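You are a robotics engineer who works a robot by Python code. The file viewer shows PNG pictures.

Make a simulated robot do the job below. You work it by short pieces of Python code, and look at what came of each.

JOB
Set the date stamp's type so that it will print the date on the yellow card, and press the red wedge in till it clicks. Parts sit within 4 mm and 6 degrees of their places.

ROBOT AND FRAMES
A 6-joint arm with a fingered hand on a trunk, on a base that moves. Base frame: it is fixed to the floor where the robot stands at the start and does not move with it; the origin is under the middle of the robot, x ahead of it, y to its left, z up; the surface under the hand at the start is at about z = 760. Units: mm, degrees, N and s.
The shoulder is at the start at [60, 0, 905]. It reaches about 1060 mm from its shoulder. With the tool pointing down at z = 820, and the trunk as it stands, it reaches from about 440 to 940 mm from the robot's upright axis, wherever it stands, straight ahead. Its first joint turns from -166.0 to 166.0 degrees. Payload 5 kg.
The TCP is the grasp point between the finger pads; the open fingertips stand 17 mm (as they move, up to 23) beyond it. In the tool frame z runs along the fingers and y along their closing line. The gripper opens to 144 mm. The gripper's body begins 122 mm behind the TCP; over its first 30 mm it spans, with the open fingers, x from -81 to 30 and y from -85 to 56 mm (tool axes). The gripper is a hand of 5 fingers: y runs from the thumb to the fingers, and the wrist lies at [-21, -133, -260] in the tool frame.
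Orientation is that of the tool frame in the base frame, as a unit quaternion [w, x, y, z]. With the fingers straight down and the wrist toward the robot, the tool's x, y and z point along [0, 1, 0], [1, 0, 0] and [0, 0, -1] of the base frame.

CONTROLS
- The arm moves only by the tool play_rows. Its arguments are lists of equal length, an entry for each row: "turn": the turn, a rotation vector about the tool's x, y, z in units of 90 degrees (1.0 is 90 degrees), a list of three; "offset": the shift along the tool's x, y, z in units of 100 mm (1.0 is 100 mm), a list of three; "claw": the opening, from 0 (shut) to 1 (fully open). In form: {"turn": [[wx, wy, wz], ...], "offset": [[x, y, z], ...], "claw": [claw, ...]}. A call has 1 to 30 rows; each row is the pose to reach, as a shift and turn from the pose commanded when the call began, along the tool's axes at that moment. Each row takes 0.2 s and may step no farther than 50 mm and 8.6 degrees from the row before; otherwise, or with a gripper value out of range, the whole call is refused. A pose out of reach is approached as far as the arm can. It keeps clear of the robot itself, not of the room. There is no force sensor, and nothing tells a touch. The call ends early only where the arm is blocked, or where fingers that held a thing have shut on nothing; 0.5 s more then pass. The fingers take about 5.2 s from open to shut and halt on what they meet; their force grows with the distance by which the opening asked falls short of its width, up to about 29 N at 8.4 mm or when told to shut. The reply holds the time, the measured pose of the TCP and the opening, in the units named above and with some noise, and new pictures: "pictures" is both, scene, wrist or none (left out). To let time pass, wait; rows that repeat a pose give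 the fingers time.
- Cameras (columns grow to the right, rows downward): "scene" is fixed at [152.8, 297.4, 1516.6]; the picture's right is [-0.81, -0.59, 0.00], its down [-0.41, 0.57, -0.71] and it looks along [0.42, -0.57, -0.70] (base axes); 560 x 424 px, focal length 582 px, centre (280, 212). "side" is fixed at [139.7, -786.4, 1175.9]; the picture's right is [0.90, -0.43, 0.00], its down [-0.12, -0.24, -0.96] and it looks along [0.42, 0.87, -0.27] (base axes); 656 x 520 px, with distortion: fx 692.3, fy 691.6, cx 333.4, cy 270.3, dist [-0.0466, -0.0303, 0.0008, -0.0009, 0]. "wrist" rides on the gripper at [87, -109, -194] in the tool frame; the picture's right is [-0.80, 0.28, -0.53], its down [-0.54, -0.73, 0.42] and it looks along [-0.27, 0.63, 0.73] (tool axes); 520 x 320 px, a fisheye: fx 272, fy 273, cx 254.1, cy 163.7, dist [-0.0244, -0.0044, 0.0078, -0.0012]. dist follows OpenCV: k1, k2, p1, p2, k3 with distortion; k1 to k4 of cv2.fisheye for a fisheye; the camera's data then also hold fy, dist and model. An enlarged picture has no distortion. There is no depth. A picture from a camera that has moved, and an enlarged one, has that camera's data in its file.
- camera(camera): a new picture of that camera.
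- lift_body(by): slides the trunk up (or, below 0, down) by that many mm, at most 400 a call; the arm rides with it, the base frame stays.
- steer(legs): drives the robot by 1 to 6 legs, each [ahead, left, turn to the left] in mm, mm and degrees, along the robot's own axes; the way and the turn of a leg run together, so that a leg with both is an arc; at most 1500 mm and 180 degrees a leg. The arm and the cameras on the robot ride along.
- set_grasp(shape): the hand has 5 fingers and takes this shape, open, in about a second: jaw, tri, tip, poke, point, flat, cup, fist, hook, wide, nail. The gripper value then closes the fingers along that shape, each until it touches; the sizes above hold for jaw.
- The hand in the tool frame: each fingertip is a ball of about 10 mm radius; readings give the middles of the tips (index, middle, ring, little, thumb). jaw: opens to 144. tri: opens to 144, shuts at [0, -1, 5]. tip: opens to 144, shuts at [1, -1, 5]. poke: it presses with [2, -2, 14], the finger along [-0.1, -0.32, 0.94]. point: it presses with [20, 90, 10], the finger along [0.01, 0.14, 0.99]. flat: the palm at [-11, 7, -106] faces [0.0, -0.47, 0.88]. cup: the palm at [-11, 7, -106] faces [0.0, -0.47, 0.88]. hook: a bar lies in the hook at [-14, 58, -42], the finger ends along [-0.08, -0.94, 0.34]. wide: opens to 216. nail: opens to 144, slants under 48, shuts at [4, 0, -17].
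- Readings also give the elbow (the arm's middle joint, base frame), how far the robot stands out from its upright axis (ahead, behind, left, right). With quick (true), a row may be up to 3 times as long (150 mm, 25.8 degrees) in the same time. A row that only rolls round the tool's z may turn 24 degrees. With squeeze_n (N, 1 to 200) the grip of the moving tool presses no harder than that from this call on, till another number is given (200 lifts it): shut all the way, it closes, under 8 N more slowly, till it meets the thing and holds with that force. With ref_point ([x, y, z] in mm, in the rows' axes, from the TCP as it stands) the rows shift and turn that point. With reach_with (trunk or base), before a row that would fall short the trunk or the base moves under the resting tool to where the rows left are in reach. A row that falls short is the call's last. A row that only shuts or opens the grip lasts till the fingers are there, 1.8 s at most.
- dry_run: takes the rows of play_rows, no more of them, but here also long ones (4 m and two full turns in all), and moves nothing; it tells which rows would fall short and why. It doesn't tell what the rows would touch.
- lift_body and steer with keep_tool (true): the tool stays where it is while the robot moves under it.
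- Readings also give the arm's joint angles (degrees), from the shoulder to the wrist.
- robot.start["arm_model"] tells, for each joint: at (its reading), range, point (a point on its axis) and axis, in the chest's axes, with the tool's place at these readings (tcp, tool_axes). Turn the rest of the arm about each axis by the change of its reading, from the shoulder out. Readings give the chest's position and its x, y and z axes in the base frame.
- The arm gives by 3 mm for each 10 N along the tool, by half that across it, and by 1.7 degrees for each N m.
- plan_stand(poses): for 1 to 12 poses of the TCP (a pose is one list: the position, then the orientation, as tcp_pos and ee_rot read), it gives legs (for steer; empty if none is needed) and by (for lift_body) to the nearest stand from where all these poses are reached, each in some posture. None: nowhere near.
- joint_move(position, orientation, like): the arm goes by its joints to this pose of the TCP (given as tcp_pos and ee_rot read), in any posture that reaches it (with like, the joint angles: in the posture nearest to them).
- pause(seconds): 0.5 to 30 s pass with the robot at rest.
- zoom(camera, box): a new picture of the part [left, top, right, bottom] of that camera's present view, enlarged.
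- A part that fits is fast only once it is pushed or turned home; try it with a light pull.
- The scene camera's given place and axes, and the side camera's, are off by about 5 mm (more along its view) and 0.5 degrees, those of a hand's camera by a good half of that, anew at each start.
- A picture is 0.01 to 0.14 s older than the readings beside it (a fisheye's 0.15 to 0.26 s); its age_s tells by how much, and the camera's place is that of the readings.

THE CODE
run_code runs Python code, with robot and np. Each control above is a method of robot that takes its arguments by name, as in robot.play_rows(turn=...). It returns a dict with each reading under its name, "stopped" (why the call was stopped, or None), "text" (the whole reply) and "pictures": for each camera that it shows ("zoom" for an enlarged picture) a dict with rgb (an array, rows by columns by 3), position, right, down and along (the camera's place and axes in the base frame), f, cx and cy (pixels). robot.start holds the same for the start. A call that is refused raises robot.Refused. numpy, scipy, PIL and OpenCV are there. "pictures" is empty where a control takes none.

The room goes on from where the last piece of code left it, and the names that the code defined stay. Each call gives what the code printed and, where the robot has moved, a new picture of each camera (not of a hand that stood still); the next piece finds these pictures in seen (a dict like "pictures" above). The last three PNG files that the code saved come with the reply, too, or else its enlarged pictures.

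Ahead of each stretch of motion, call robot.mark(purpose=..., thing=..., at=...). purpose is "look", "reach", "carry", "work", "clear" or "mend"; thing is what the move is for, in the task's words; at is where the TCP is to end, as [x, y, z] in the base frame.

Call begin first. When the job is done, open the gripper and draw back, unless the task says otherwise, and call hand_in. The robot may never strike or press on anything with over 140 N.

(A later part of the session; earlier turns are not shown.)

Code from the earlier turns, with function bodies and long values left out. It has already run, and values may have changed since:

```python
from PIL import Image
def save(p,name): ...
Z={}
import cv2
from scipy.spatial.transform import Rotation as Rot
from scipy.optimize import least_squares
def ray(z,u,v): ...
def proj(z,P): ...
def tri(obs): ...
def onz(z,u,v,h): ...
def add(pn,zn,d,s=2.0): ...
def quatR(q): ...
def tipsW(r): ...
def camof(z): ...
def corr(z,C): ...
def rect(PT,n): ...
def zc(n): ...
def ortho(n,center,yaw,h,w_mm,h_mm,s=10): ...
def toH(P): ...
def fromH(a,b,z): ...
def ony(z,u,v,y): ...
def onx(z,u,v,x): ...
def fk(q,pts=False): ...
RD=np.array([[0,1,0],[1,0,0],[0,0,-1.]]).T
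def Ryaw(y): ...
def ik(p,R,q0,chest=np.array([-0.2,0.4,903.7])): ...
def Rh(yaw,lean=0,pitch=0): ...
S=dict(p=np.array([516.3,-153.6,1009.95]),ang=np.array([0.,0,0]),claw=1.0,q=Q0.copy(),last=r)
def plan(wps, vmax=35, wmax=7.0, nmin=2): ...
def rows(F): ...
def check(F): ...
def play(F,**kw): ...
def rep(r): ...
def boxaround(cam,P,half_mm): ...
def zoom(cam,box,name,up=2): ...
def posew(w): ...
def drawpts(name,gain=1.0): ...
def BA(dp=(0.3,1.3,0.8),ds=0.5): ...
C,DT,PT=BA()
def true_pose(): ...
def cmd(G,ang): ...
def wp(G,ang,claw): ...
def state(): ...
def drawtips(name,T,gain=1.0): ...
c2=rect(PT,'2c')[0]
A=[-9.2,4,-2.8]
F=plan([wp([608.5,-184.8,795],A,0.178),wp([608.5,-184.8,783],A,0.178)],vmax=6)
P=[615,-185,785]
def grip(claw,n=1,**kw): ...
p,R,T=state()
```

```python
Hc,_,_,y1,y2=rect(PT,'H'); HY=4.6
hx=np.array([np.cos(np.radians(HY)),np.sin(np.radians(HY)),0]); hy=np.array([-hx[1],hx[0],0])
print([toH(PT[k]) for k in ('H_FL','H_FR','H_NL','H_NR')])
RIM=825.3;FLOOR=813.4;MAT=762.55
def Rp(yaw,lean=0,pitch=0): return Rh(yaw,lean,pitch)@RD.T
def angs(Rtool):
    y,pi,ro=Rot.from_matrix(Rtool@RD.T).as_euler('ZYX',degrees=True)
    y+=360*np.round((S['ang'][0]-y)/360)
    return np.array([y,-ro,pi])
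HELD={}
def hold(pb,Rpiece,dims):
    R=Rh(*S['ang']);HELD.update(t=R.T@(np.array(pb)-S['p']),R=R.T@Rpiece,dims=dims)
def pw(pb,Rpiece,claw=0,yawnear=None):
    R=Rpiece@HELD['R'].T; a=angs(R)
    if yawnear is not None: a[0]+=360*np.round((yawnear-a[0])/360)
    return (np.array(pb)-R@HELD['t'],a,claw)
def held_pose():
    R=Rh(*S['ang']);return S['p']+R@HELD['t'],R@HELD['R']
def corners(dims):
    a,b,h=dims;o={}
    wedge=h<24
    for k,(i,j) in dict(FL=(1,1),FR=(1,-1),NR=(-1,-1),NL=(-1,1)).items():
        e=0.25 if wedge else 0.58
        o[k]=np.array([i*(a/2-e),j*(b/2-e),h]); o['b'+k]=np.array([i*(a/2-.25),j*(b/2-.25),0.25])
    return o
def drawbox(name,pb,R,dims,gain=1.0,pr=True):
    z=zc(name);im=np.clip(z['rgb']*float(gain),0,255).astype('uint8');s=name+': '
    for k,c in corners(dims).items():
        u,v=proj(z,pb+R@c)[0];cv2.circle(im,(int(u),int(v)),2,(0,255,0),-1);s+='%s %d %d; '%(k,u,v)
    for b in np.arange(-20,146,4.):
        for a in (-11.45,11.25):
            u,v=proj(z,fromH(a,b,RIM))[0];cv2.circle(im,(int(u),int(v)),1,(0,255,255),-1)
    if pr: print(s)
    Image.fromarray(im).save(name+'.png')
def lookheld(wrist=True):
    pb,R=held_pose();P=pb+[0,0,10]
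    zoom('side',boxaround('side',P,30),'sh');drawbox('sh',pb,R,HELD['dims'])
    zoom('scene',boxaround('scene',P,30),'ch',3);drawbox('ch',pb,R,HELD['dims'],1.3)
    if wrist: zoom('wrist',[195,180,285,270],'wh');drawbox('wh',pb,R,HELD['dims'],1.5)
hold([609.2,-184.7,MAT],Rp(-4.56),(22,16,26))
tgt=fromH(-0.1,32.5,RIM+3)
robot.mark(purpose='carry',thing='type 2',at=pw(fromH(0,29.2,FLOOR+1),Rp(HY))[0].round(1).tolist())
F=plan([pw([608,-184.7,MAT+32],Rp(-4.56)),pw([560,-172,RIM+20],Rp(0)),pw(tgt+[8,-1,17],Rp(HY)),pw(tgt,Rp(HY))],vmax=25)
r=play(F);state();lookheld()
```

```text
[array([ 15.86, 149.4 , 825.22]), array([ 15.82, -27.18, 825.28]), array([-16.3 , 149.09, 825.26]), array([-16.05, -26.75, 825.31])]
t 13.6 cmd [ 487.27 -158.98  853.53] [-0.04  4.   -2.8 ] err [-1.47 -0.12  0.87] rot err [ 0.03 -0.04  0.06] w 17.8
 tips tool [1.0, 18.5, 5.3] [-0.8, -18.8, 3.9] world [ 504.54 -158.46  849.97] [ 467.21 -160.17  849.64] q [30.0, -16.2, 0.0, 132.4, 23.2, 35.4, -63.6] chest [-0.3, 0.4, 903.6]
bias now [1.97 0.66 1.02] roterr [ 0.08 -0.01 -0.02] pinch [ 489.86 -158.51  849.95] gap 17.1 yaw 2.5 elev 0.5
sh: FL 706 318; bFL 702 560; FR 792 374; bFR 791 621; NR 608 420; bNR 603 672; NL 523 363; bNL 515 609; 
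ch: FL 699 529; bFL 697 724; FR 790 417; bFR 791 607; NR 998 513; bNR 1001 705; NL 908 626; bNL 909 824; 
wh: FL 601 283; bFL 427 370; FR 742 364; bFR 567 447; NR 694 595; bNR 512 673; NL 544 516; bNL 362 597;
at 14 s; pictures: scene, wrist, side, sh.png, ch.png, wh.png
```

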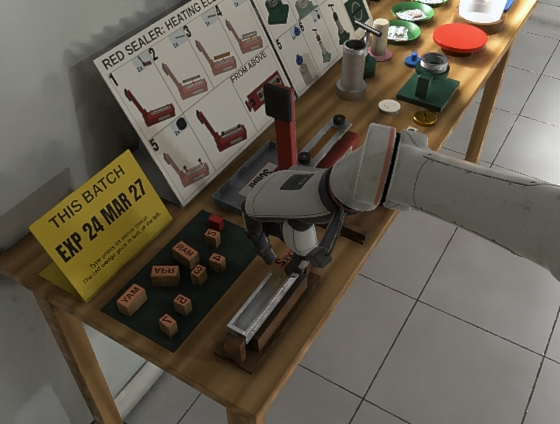

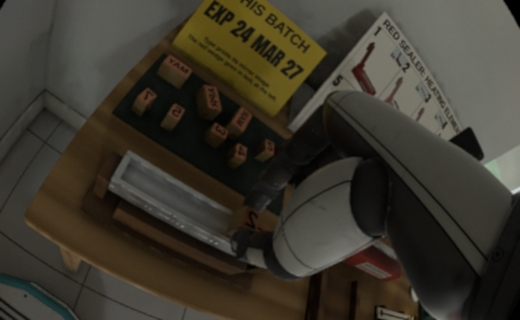

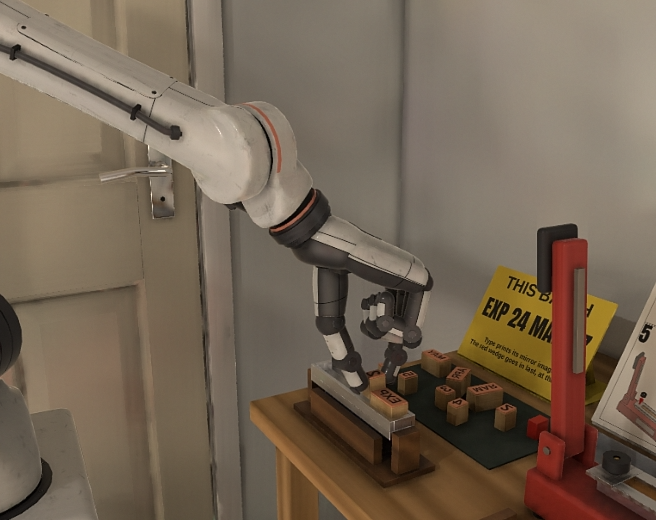

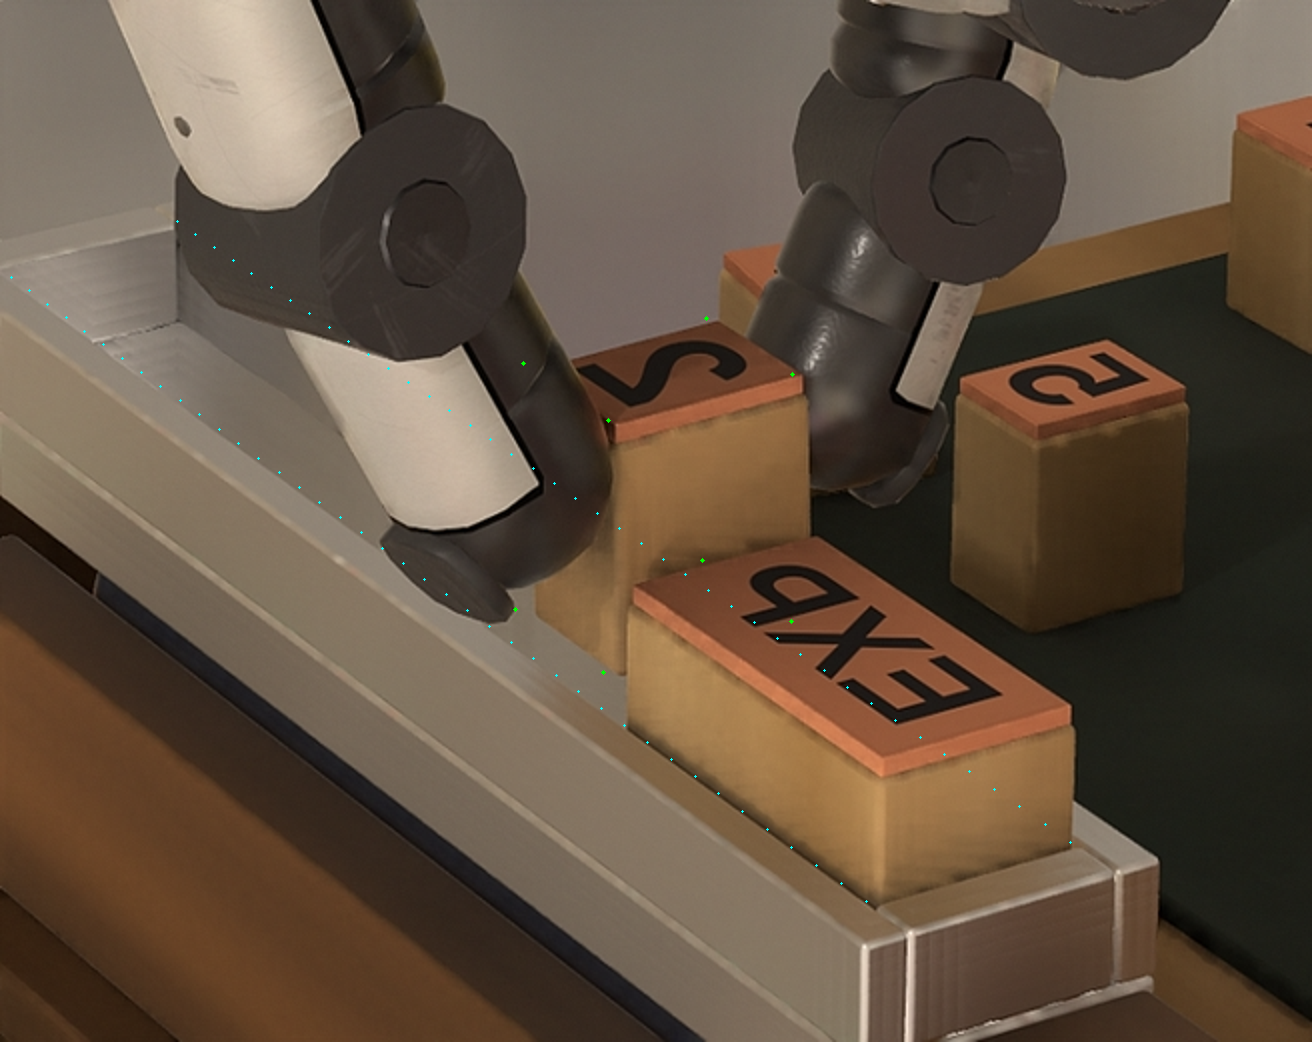

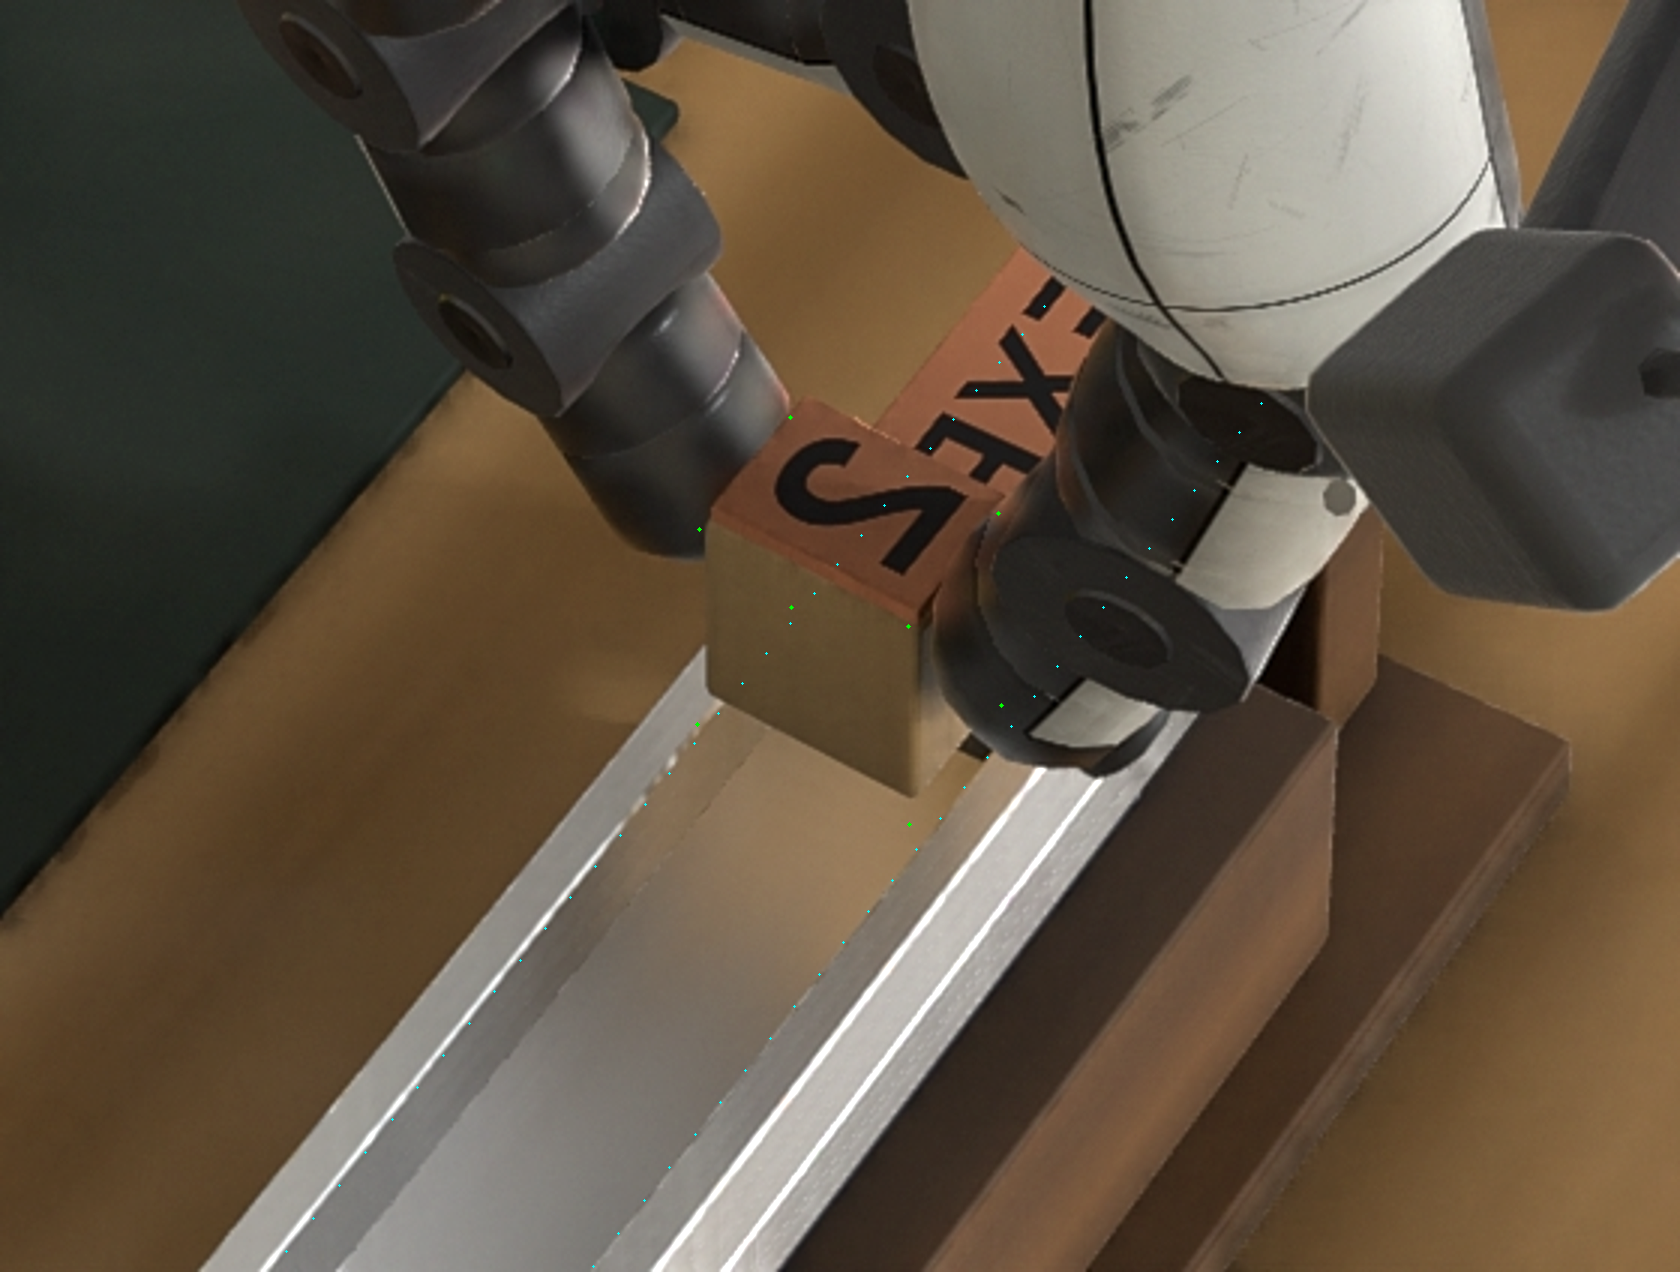

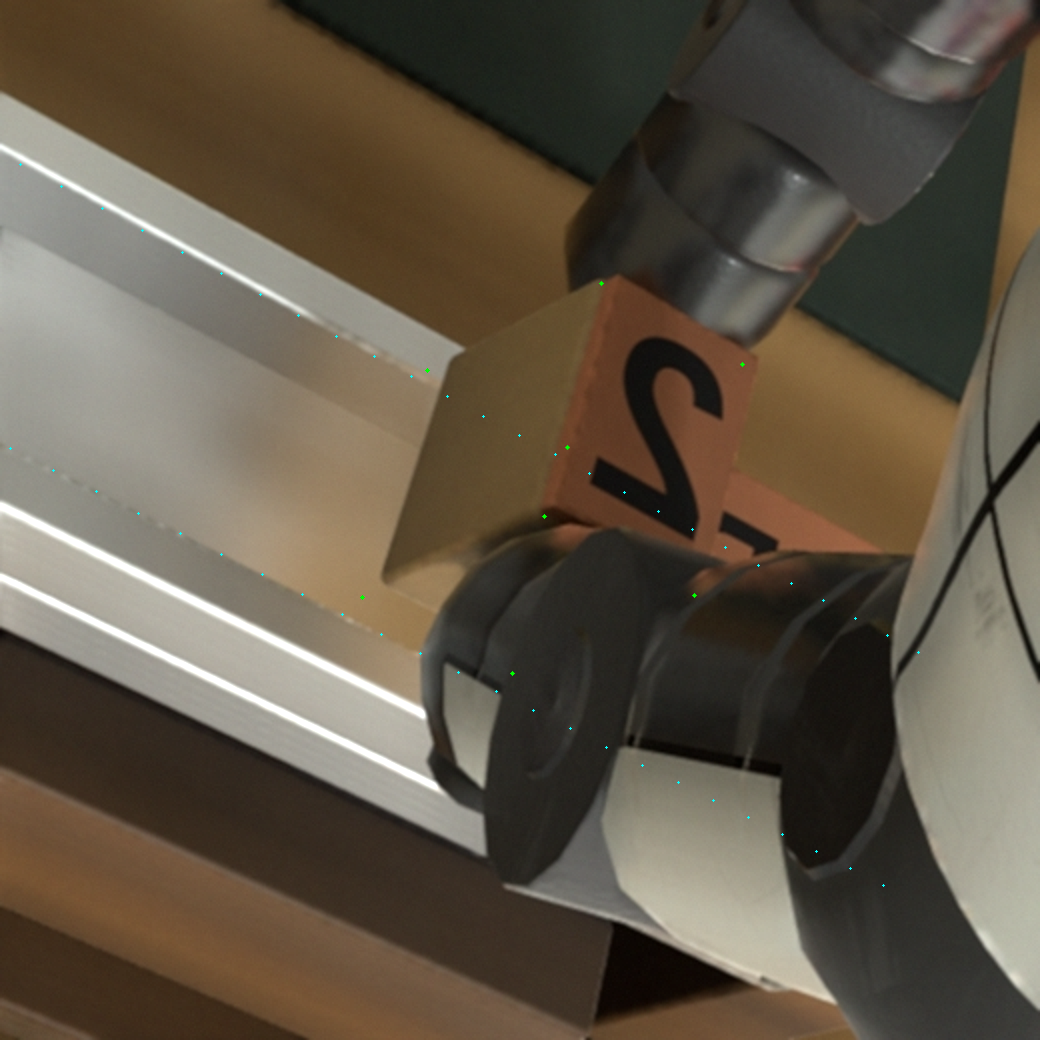

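```python
def fitbox(obs,pb0=None,R0=None,dims=None,upright=None):
    if pb0 is None: pb0,R0=held_pose();dims=HELD['dims']
    K=corners(dims)
    def res(x):
        R=Rot.from_rotvec(np.radians(x[3:6])).as_matrix()@R0;o=[]
        for zn,d in obs.items():
            z=zc(zn);w=camof(Z[zn])==2
            for k,uv in d.items():
                P=pb0+x[:3]+R@K[k]+(x[6:9] if w else 0)
                o.append((proj(z,P)[0]-uv)*((P-z['position'])@z['along'])/z['f']/0.2)
        o.append(x[6:9]/1.5);o.append(x[:6]/20)
        if upright is not None: o.append(R[:2,2]/0.001);o.append([(pb0[2]+x[2]-upright)/0.1])
        return np.concatenate(o)
    s=least_squares(res,np.zeros(9),loss='soft_l1');x=s.x
    pb=pb0+x[:3];R=Rot.from_rotvec(np.radians(x[3:6])).as_matrix()@R0
    e=np.degrees(Rot.from_matrix(Rp(HY).T@R).as_rotvec())
    print('rms',np.sqrt(np.mean(s.fun**2)).round(2),'max',np.abs(s.fun).max().round(1),'pb',pb,'slot',toH(pb),'rot about a,b,z',e,'wrist off',x[6:9])
    print(' bottom corners',[toH(pb+R@np.array([i*dims[0]/2,j*dims[1]/2,0])).round(1) for i,j in ((1,1),(1,-1),(-1,-1),(-1,1))])
    return pb,R
pb,Rr=fitbox(dict(sh=dict(FL=(718,322),FR=(801,377),NR=(614,425),bNL=(536,612),bNR=(622,676)),ch=dict(FL=(711,510),FR=(804,397),NL=(917,607),bFL=(708,691),bNL=(915,798)),wh=dict(FL=(619,275),FR=(757,354),NL=(560,503),bFL=(453,355),bNL=(382,581))))
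```

```text
rms 0.92 max 2.1 pb [ 489.89 -159.48  828.88] slot [  0.53  29.99 828.88] rot about a,b,z [-1.29 -1.5  -0.86] wrist off [ 1.58  0.88 -0.61]
 bottom corners [array([ 11.6,  37.8, 829. ]), array([ 11.4,  21.8, 829.3]), array([-10.6,  22.2, 828.8]), array([-10.3,  38.2, 828.4])]
at 14 s; pictures: none, as the robot has not moved
```

```python
hold(pb,Rr,(22,16,26))
F=plan([pw(fromH(-0.1,31,RIM+1.8),Rp(HY)),pw(fromH(-0.1,31,RIM-2),Rp(HY))],vmax=2,wmax=2)
r=play(F);state();lookheld()
```

```text
t 15.0 cmd [ 487.25 -158.56  848.02] [ 0.78  2.82 -1.21] err [-1.15  0.76  2.68] rot err [0.06 0.1  0.14] w 17.8
 tips tool [1.0, 18.5, 5.3] [-1.6, -19.2, 4.2] world [ 504.69 -156.76  845.72] [ 467.01 -159.91  846.21] q [30.5, -14.6, 0.0, 131.2, 22.7, 37.8, -64.9] chest [-0.3, 0.4, 903.7]
bias now [0.57 1.25 2.5 ] roterr [ 0.03 -0.    0.12] pinch [ 488.12 -157.81  845.78] gap 17.5 yaw 4.8 elev -0.6
sh: FL 713 313; bFL 710 554; FR 800 369; bFR 799 616; NR 616 416; bNR 611 668; NL 531 358; bNL 523 604; 
ch: FL 699 537; bFL 697 733; FR 790 425; bFR 791 615; NR 999 521; bNR 1002 714; NL 909 636; bNL 909 834; 
wh: FL 627 287; bFL 459 369; FR 767 369; bFR 599 446; NR 714 597; bNR 539 669; NL 564 516; bNL 390 592;
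at 15 s; pictures: scene, wrist, side, sh.png, ch.png, wh.png
```

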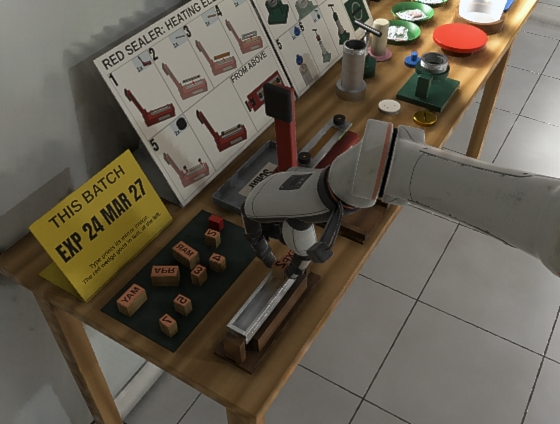

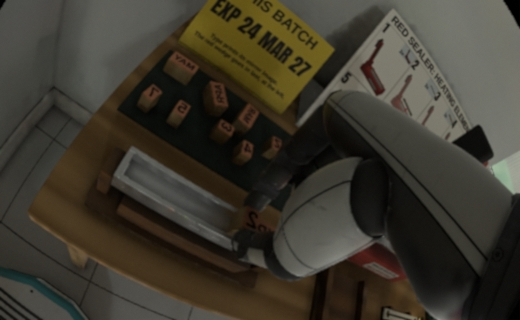

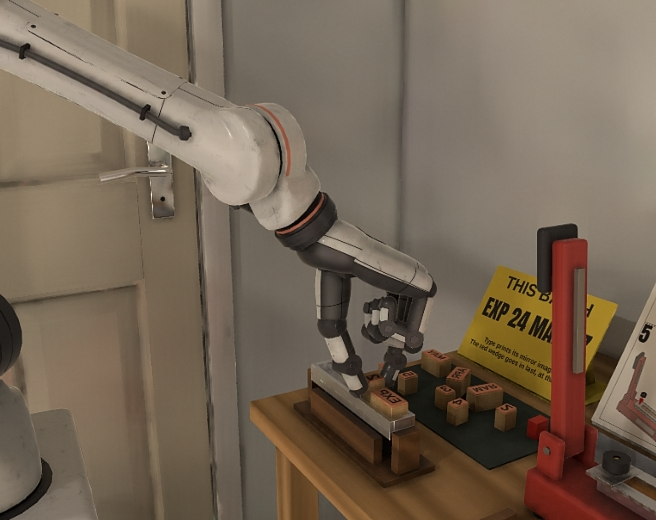

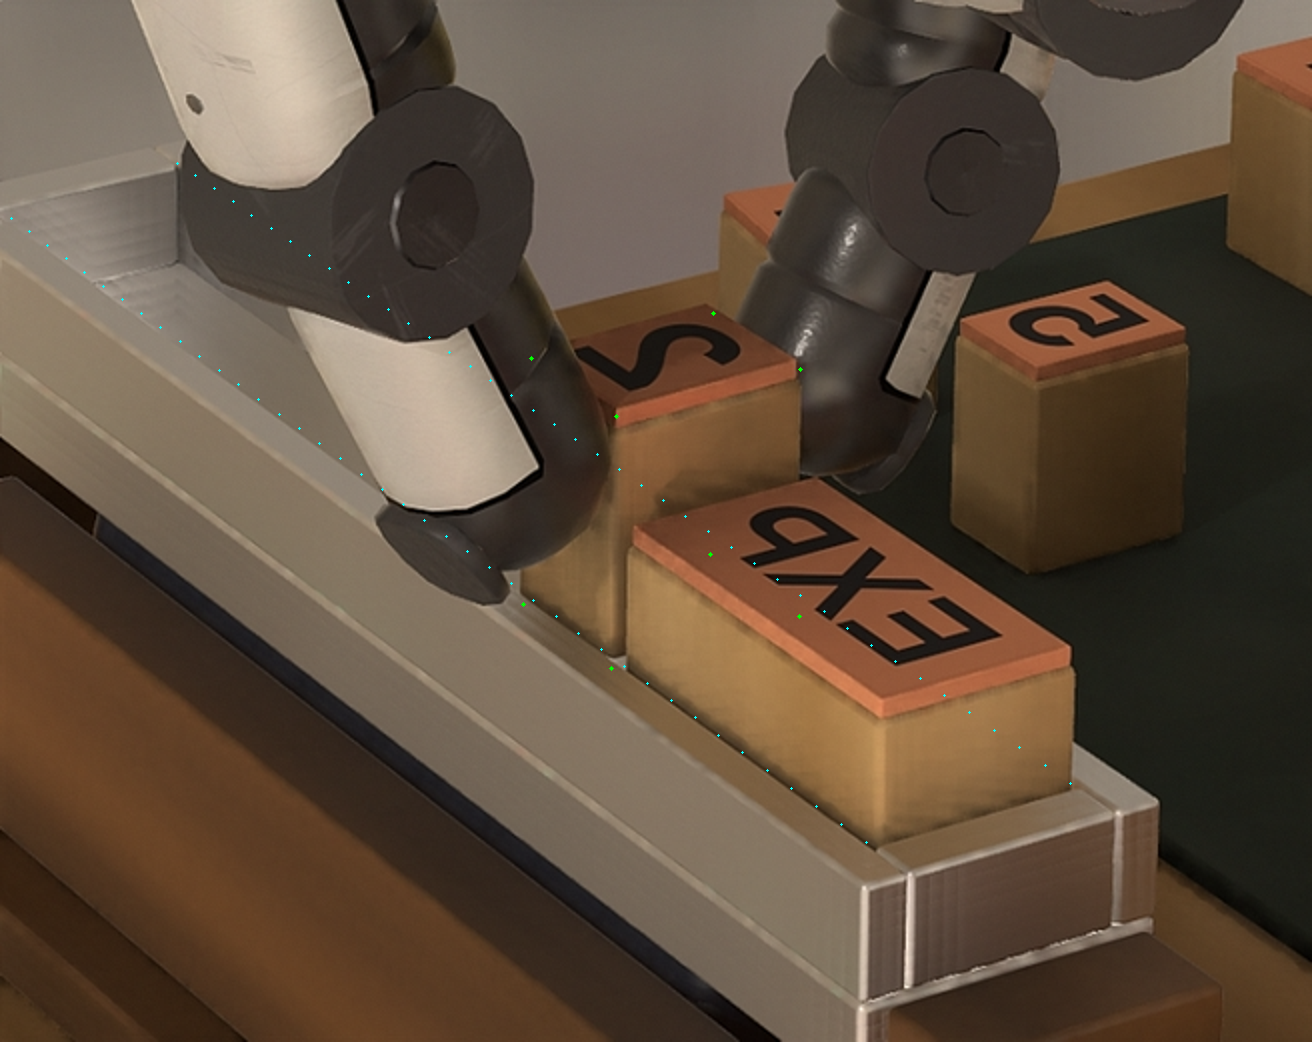

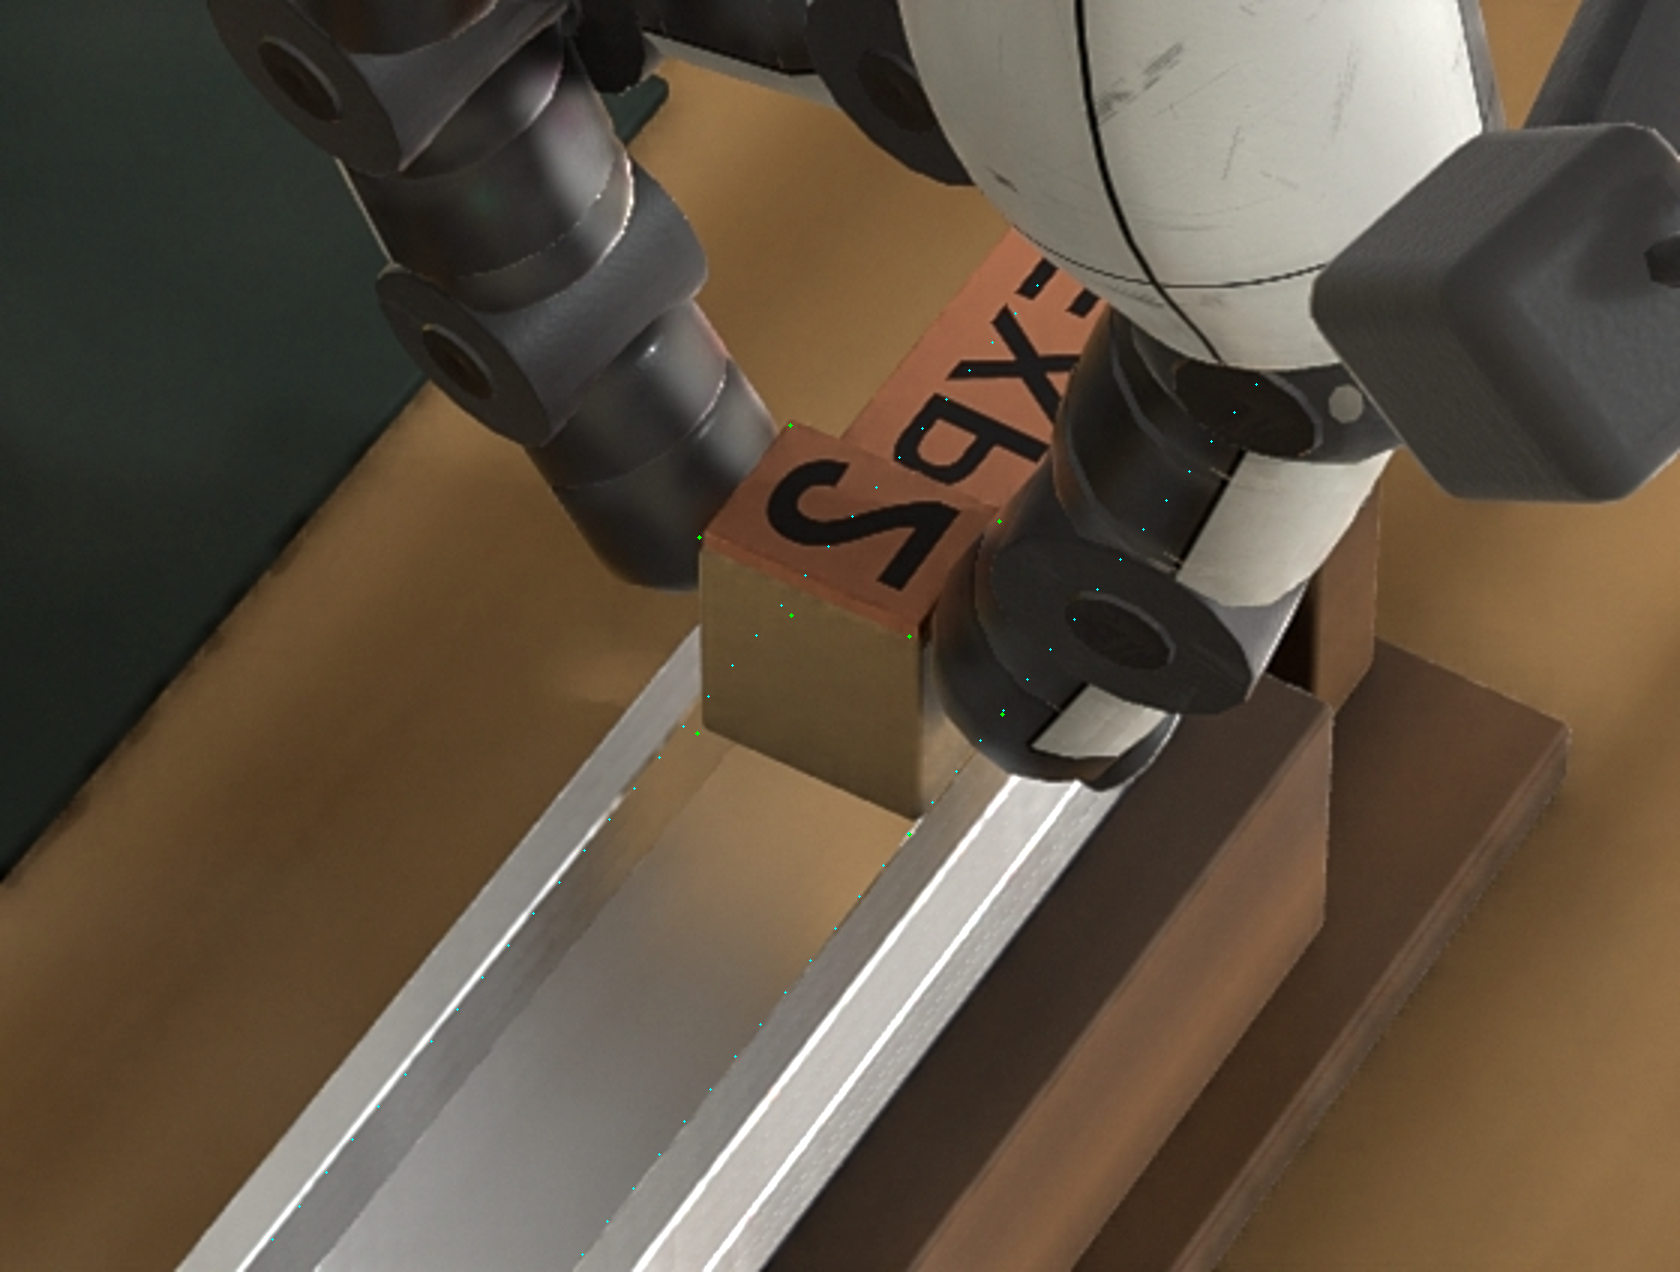

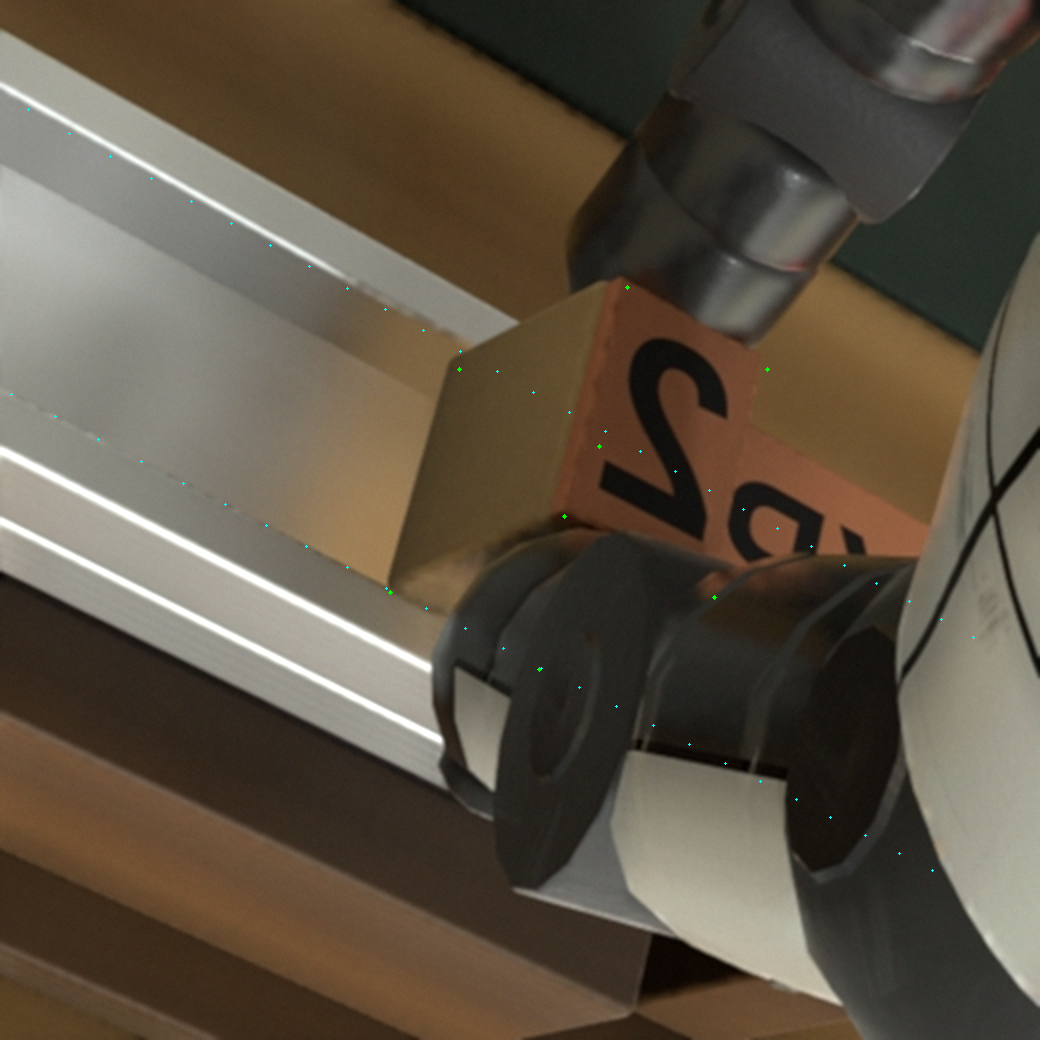

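```python
pb,Rr=fitbox(dict(sh=dict(FL=(706,304),FR=(795,359),NR=(615,408),bNL=(521,592),bNR=(615,656)),ch=dict(FL=(704,533),FR=(792,421),NL=(917,626),bFL=(703,726),bNL=(918,821)),wh=dict(FL=(621,277),NL=(567,507),bFL=(450,359),bNL=(388,585))))
```

```text
rms 0.75 max 1.7 pb [ 488.75 -158.6   824.57] slot [ -0.53  30.96 824.57] rot about a,b,z [0.12 0.01 1.6 ] wrist off [ 0.59  1.23 -0.33]
 bottom corners [array([ 10.2,  39.3, 824.6]), array([ 10.7,  23.3, 824.6]), array([-11.3,  22.7, 824.6]), array([-11.8,  38.7, 824.6])]
at 15 s; pictures: none, as the robot has not moved
```

```python
F=plan([pw(fromH(0.45,31,RIM-1.6),Rp(HY-1.2)),pw(fromH(0.45,31,RIM-5),Rp(HY-1.2))],vmax=1.5,wmax=1.2)
r=play(F);state();lookheld(False)
```

```text
t 16.6 cmd [ 487.79 -158.48  845.02] [-0.42  2.82 -1.21] err [-1.29  0.78  0.08] rot err [ 0.07 -0.1  -0.03] w 17.8
 tips tool [1.0, 18.5, 5.3] [-1.6, -19.2, 4.2] world [ 505.12 -157.1   840.18] [ 467.39 -159.35  840.54] q [29.9, -14.5, 0.0, 131.8, 22.1, 36.1, -62.1] chest [-0.3, 0.4, 903.6]
bias now [ 0.26 -0.72  0.31] roterr [-0.03 -0.06 -0.13] pinch [ 488.35 -159.7   840.59] gap 17.5 yaw 3.3 elev -0.6
sh: FL 708 317; bFL 704 557; FR 791 375; bFR 790 621; NR 605 420; bNR 600 670; NL 524 361; bNL 516 605; 
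ch: FL 694 538; bFL 692 732; FR 788 427; bFR 789 616; NR 993 526; bNR 996 718; NL 900 639; bNL 901 836;
at 17 s; pictures: scene, wrist, side, sh.png, ch.png
```

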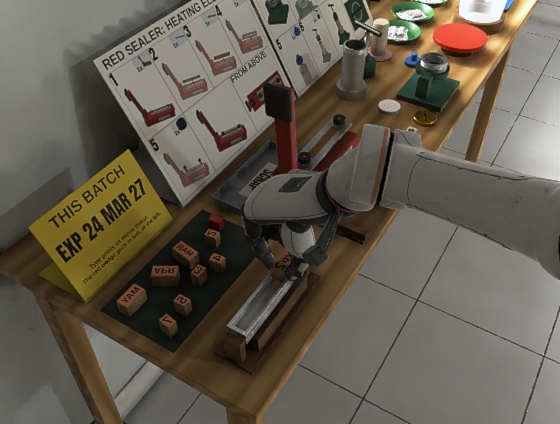

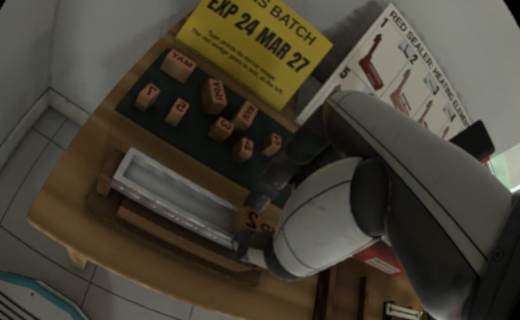

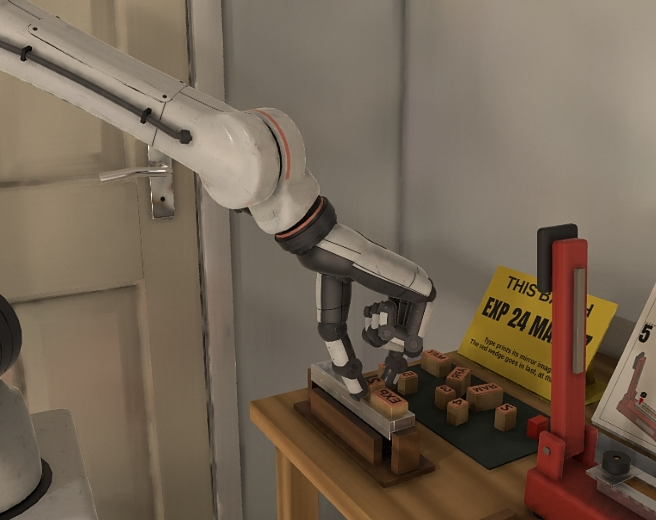

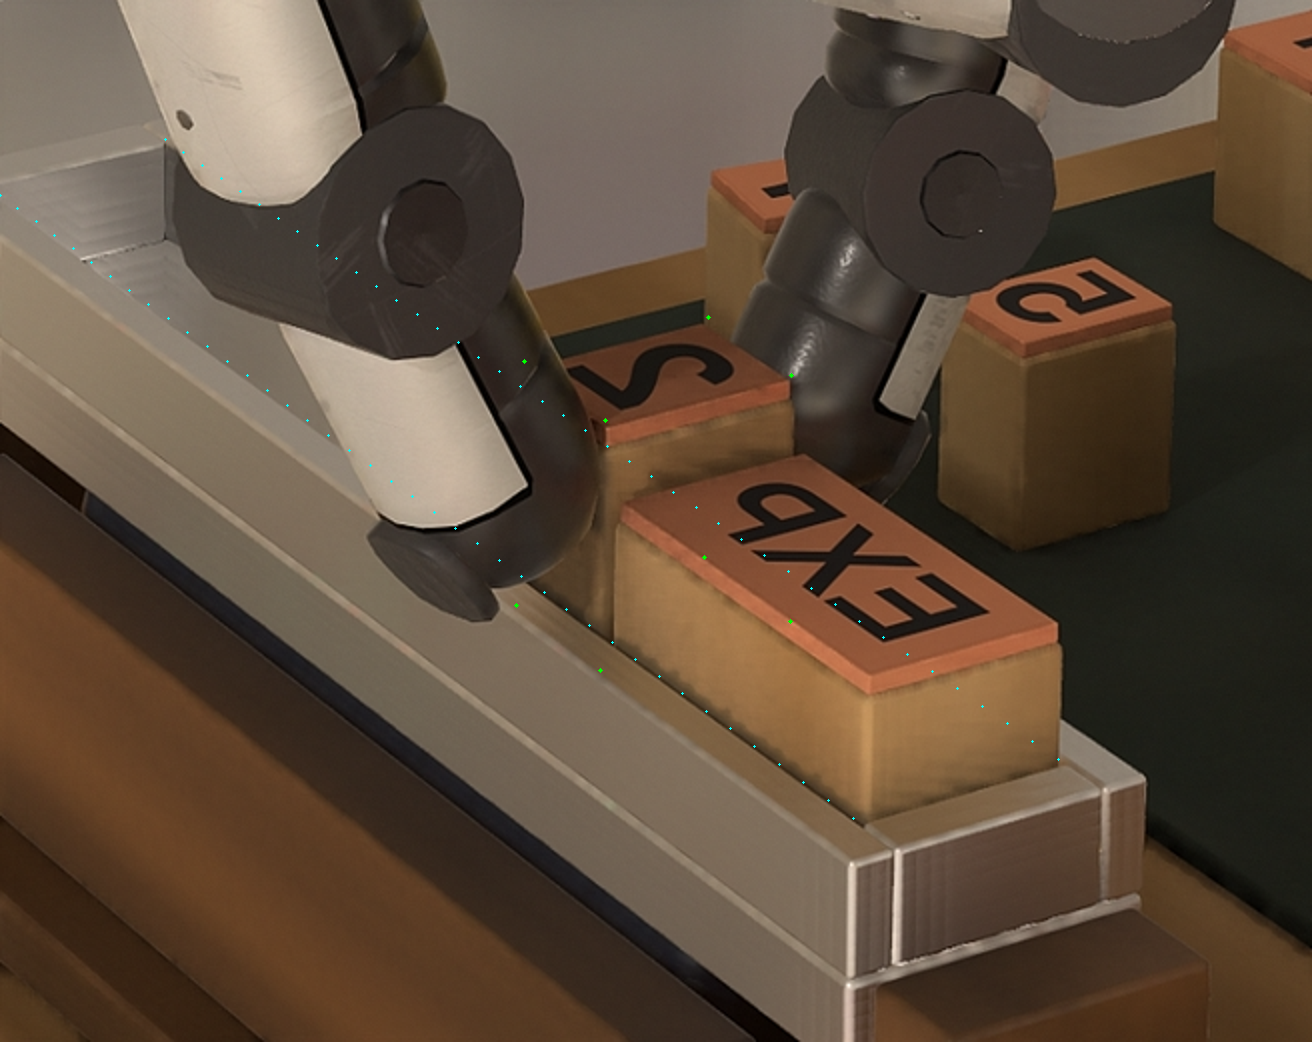

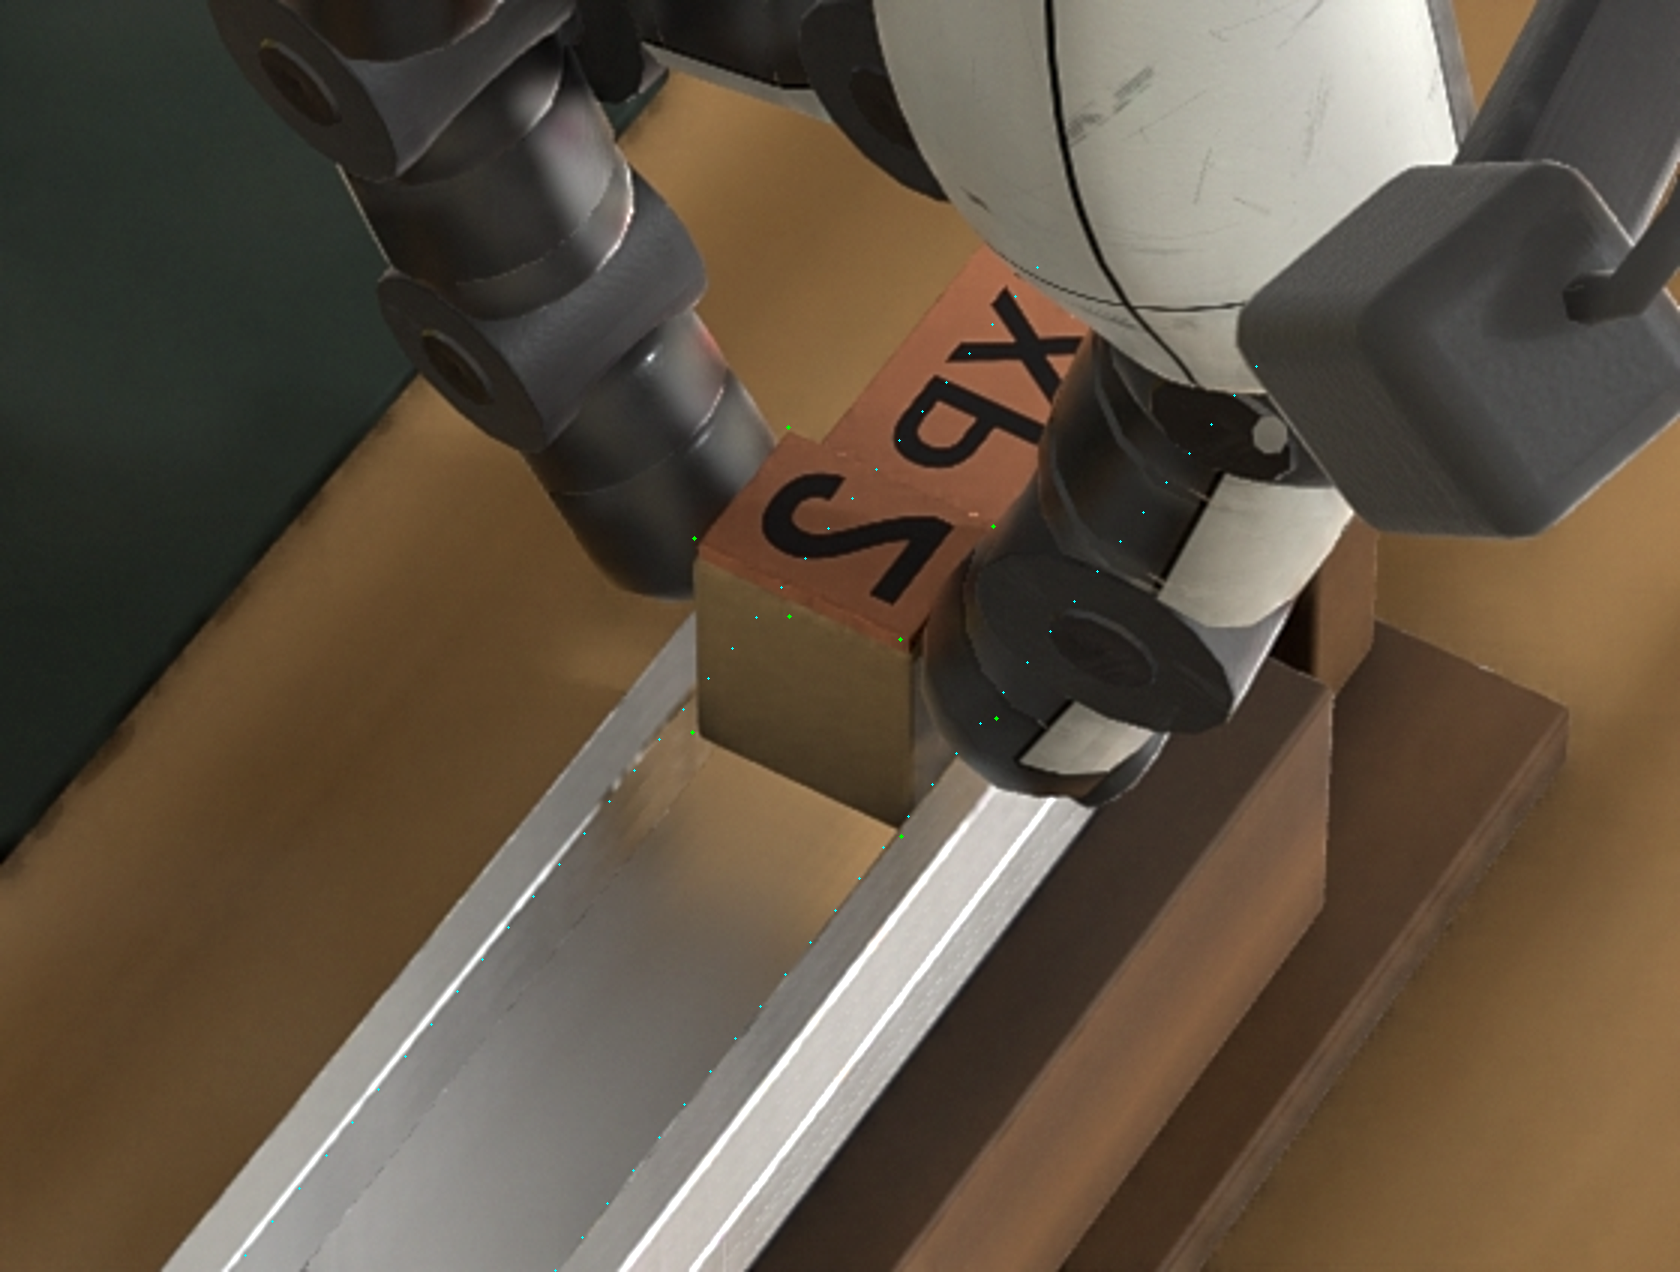

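```python
F=plan([pw(fromH(0.45,30.6,FLOOR+2.2),Rp(HY-1.2)),pw(fromH(0.45,28.6,FLOOR+1.3),Rp(HY-1.2))],vmax=3,wmax=1.2)
r=play(F)
robot.mark(purpose='clear',thing='type 2',at=(S['p']+[0,0,25]).round(1).tolist())
r=grip(0.178);state();lookheld(False)
```

```text
t 17.9 cmd [ 487.99 -160.87  839.42] [-0.42  2.82 -1.21] err [-0.39  0.37  1.68] rot err [ 0.07 -0.1  -0.03] w 17.9
 tips tool [1.0, 18.5, 5.3] [-1.6, -19.2, 4.2] world [ 506.22 -159.9   836.18] [ 468.49 -162.15  836.54] q [30.3, -13.9, 0.0, 132.1, 23.4, 35.4, -63.4] chest [-0.3, 0.4, 903.7]
t 19.2 cmd [ 487.99 -160.87  839.42] [-0.42  2.82 -1.21] err [-0.39  0.07  1.58] rot err [ 0.07 -0.1  -0.03] w 25.0
 tips tool [0.5, 22.6, 5.6] [-0.5, -24.2, 3.7] world [ 510.32 -160.75  835.9 ] [ 463.49 -161.29  836.78] q [30.3, -13.9, 0.0, 132.1, 23.4, 35.4, -63.3] chest [-0.3, 0.3, 903.6]
bias now [ 0.46  0.75 -0.7 ] roterr [ 0.   -0.03 -0.15] pinch [ 488.29 -160.34  834.05] gap 26.5 yaw 0.5 elev -1.1
sh: FL 709 320; bFL 705 560; FR 793 379; bFR 792 625; NR 607 425; bNR 601 675; NL 525 365; bNL 517 609; 
ch: FL 692 527; bFL 690 719; FR 786 416; bFR 786 604; NR 990 515; bNR 992 706; NL 897 628; bNL 898 823;
at 19 s; pictures: scene, wrist, side, sh.png, ch.png
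```

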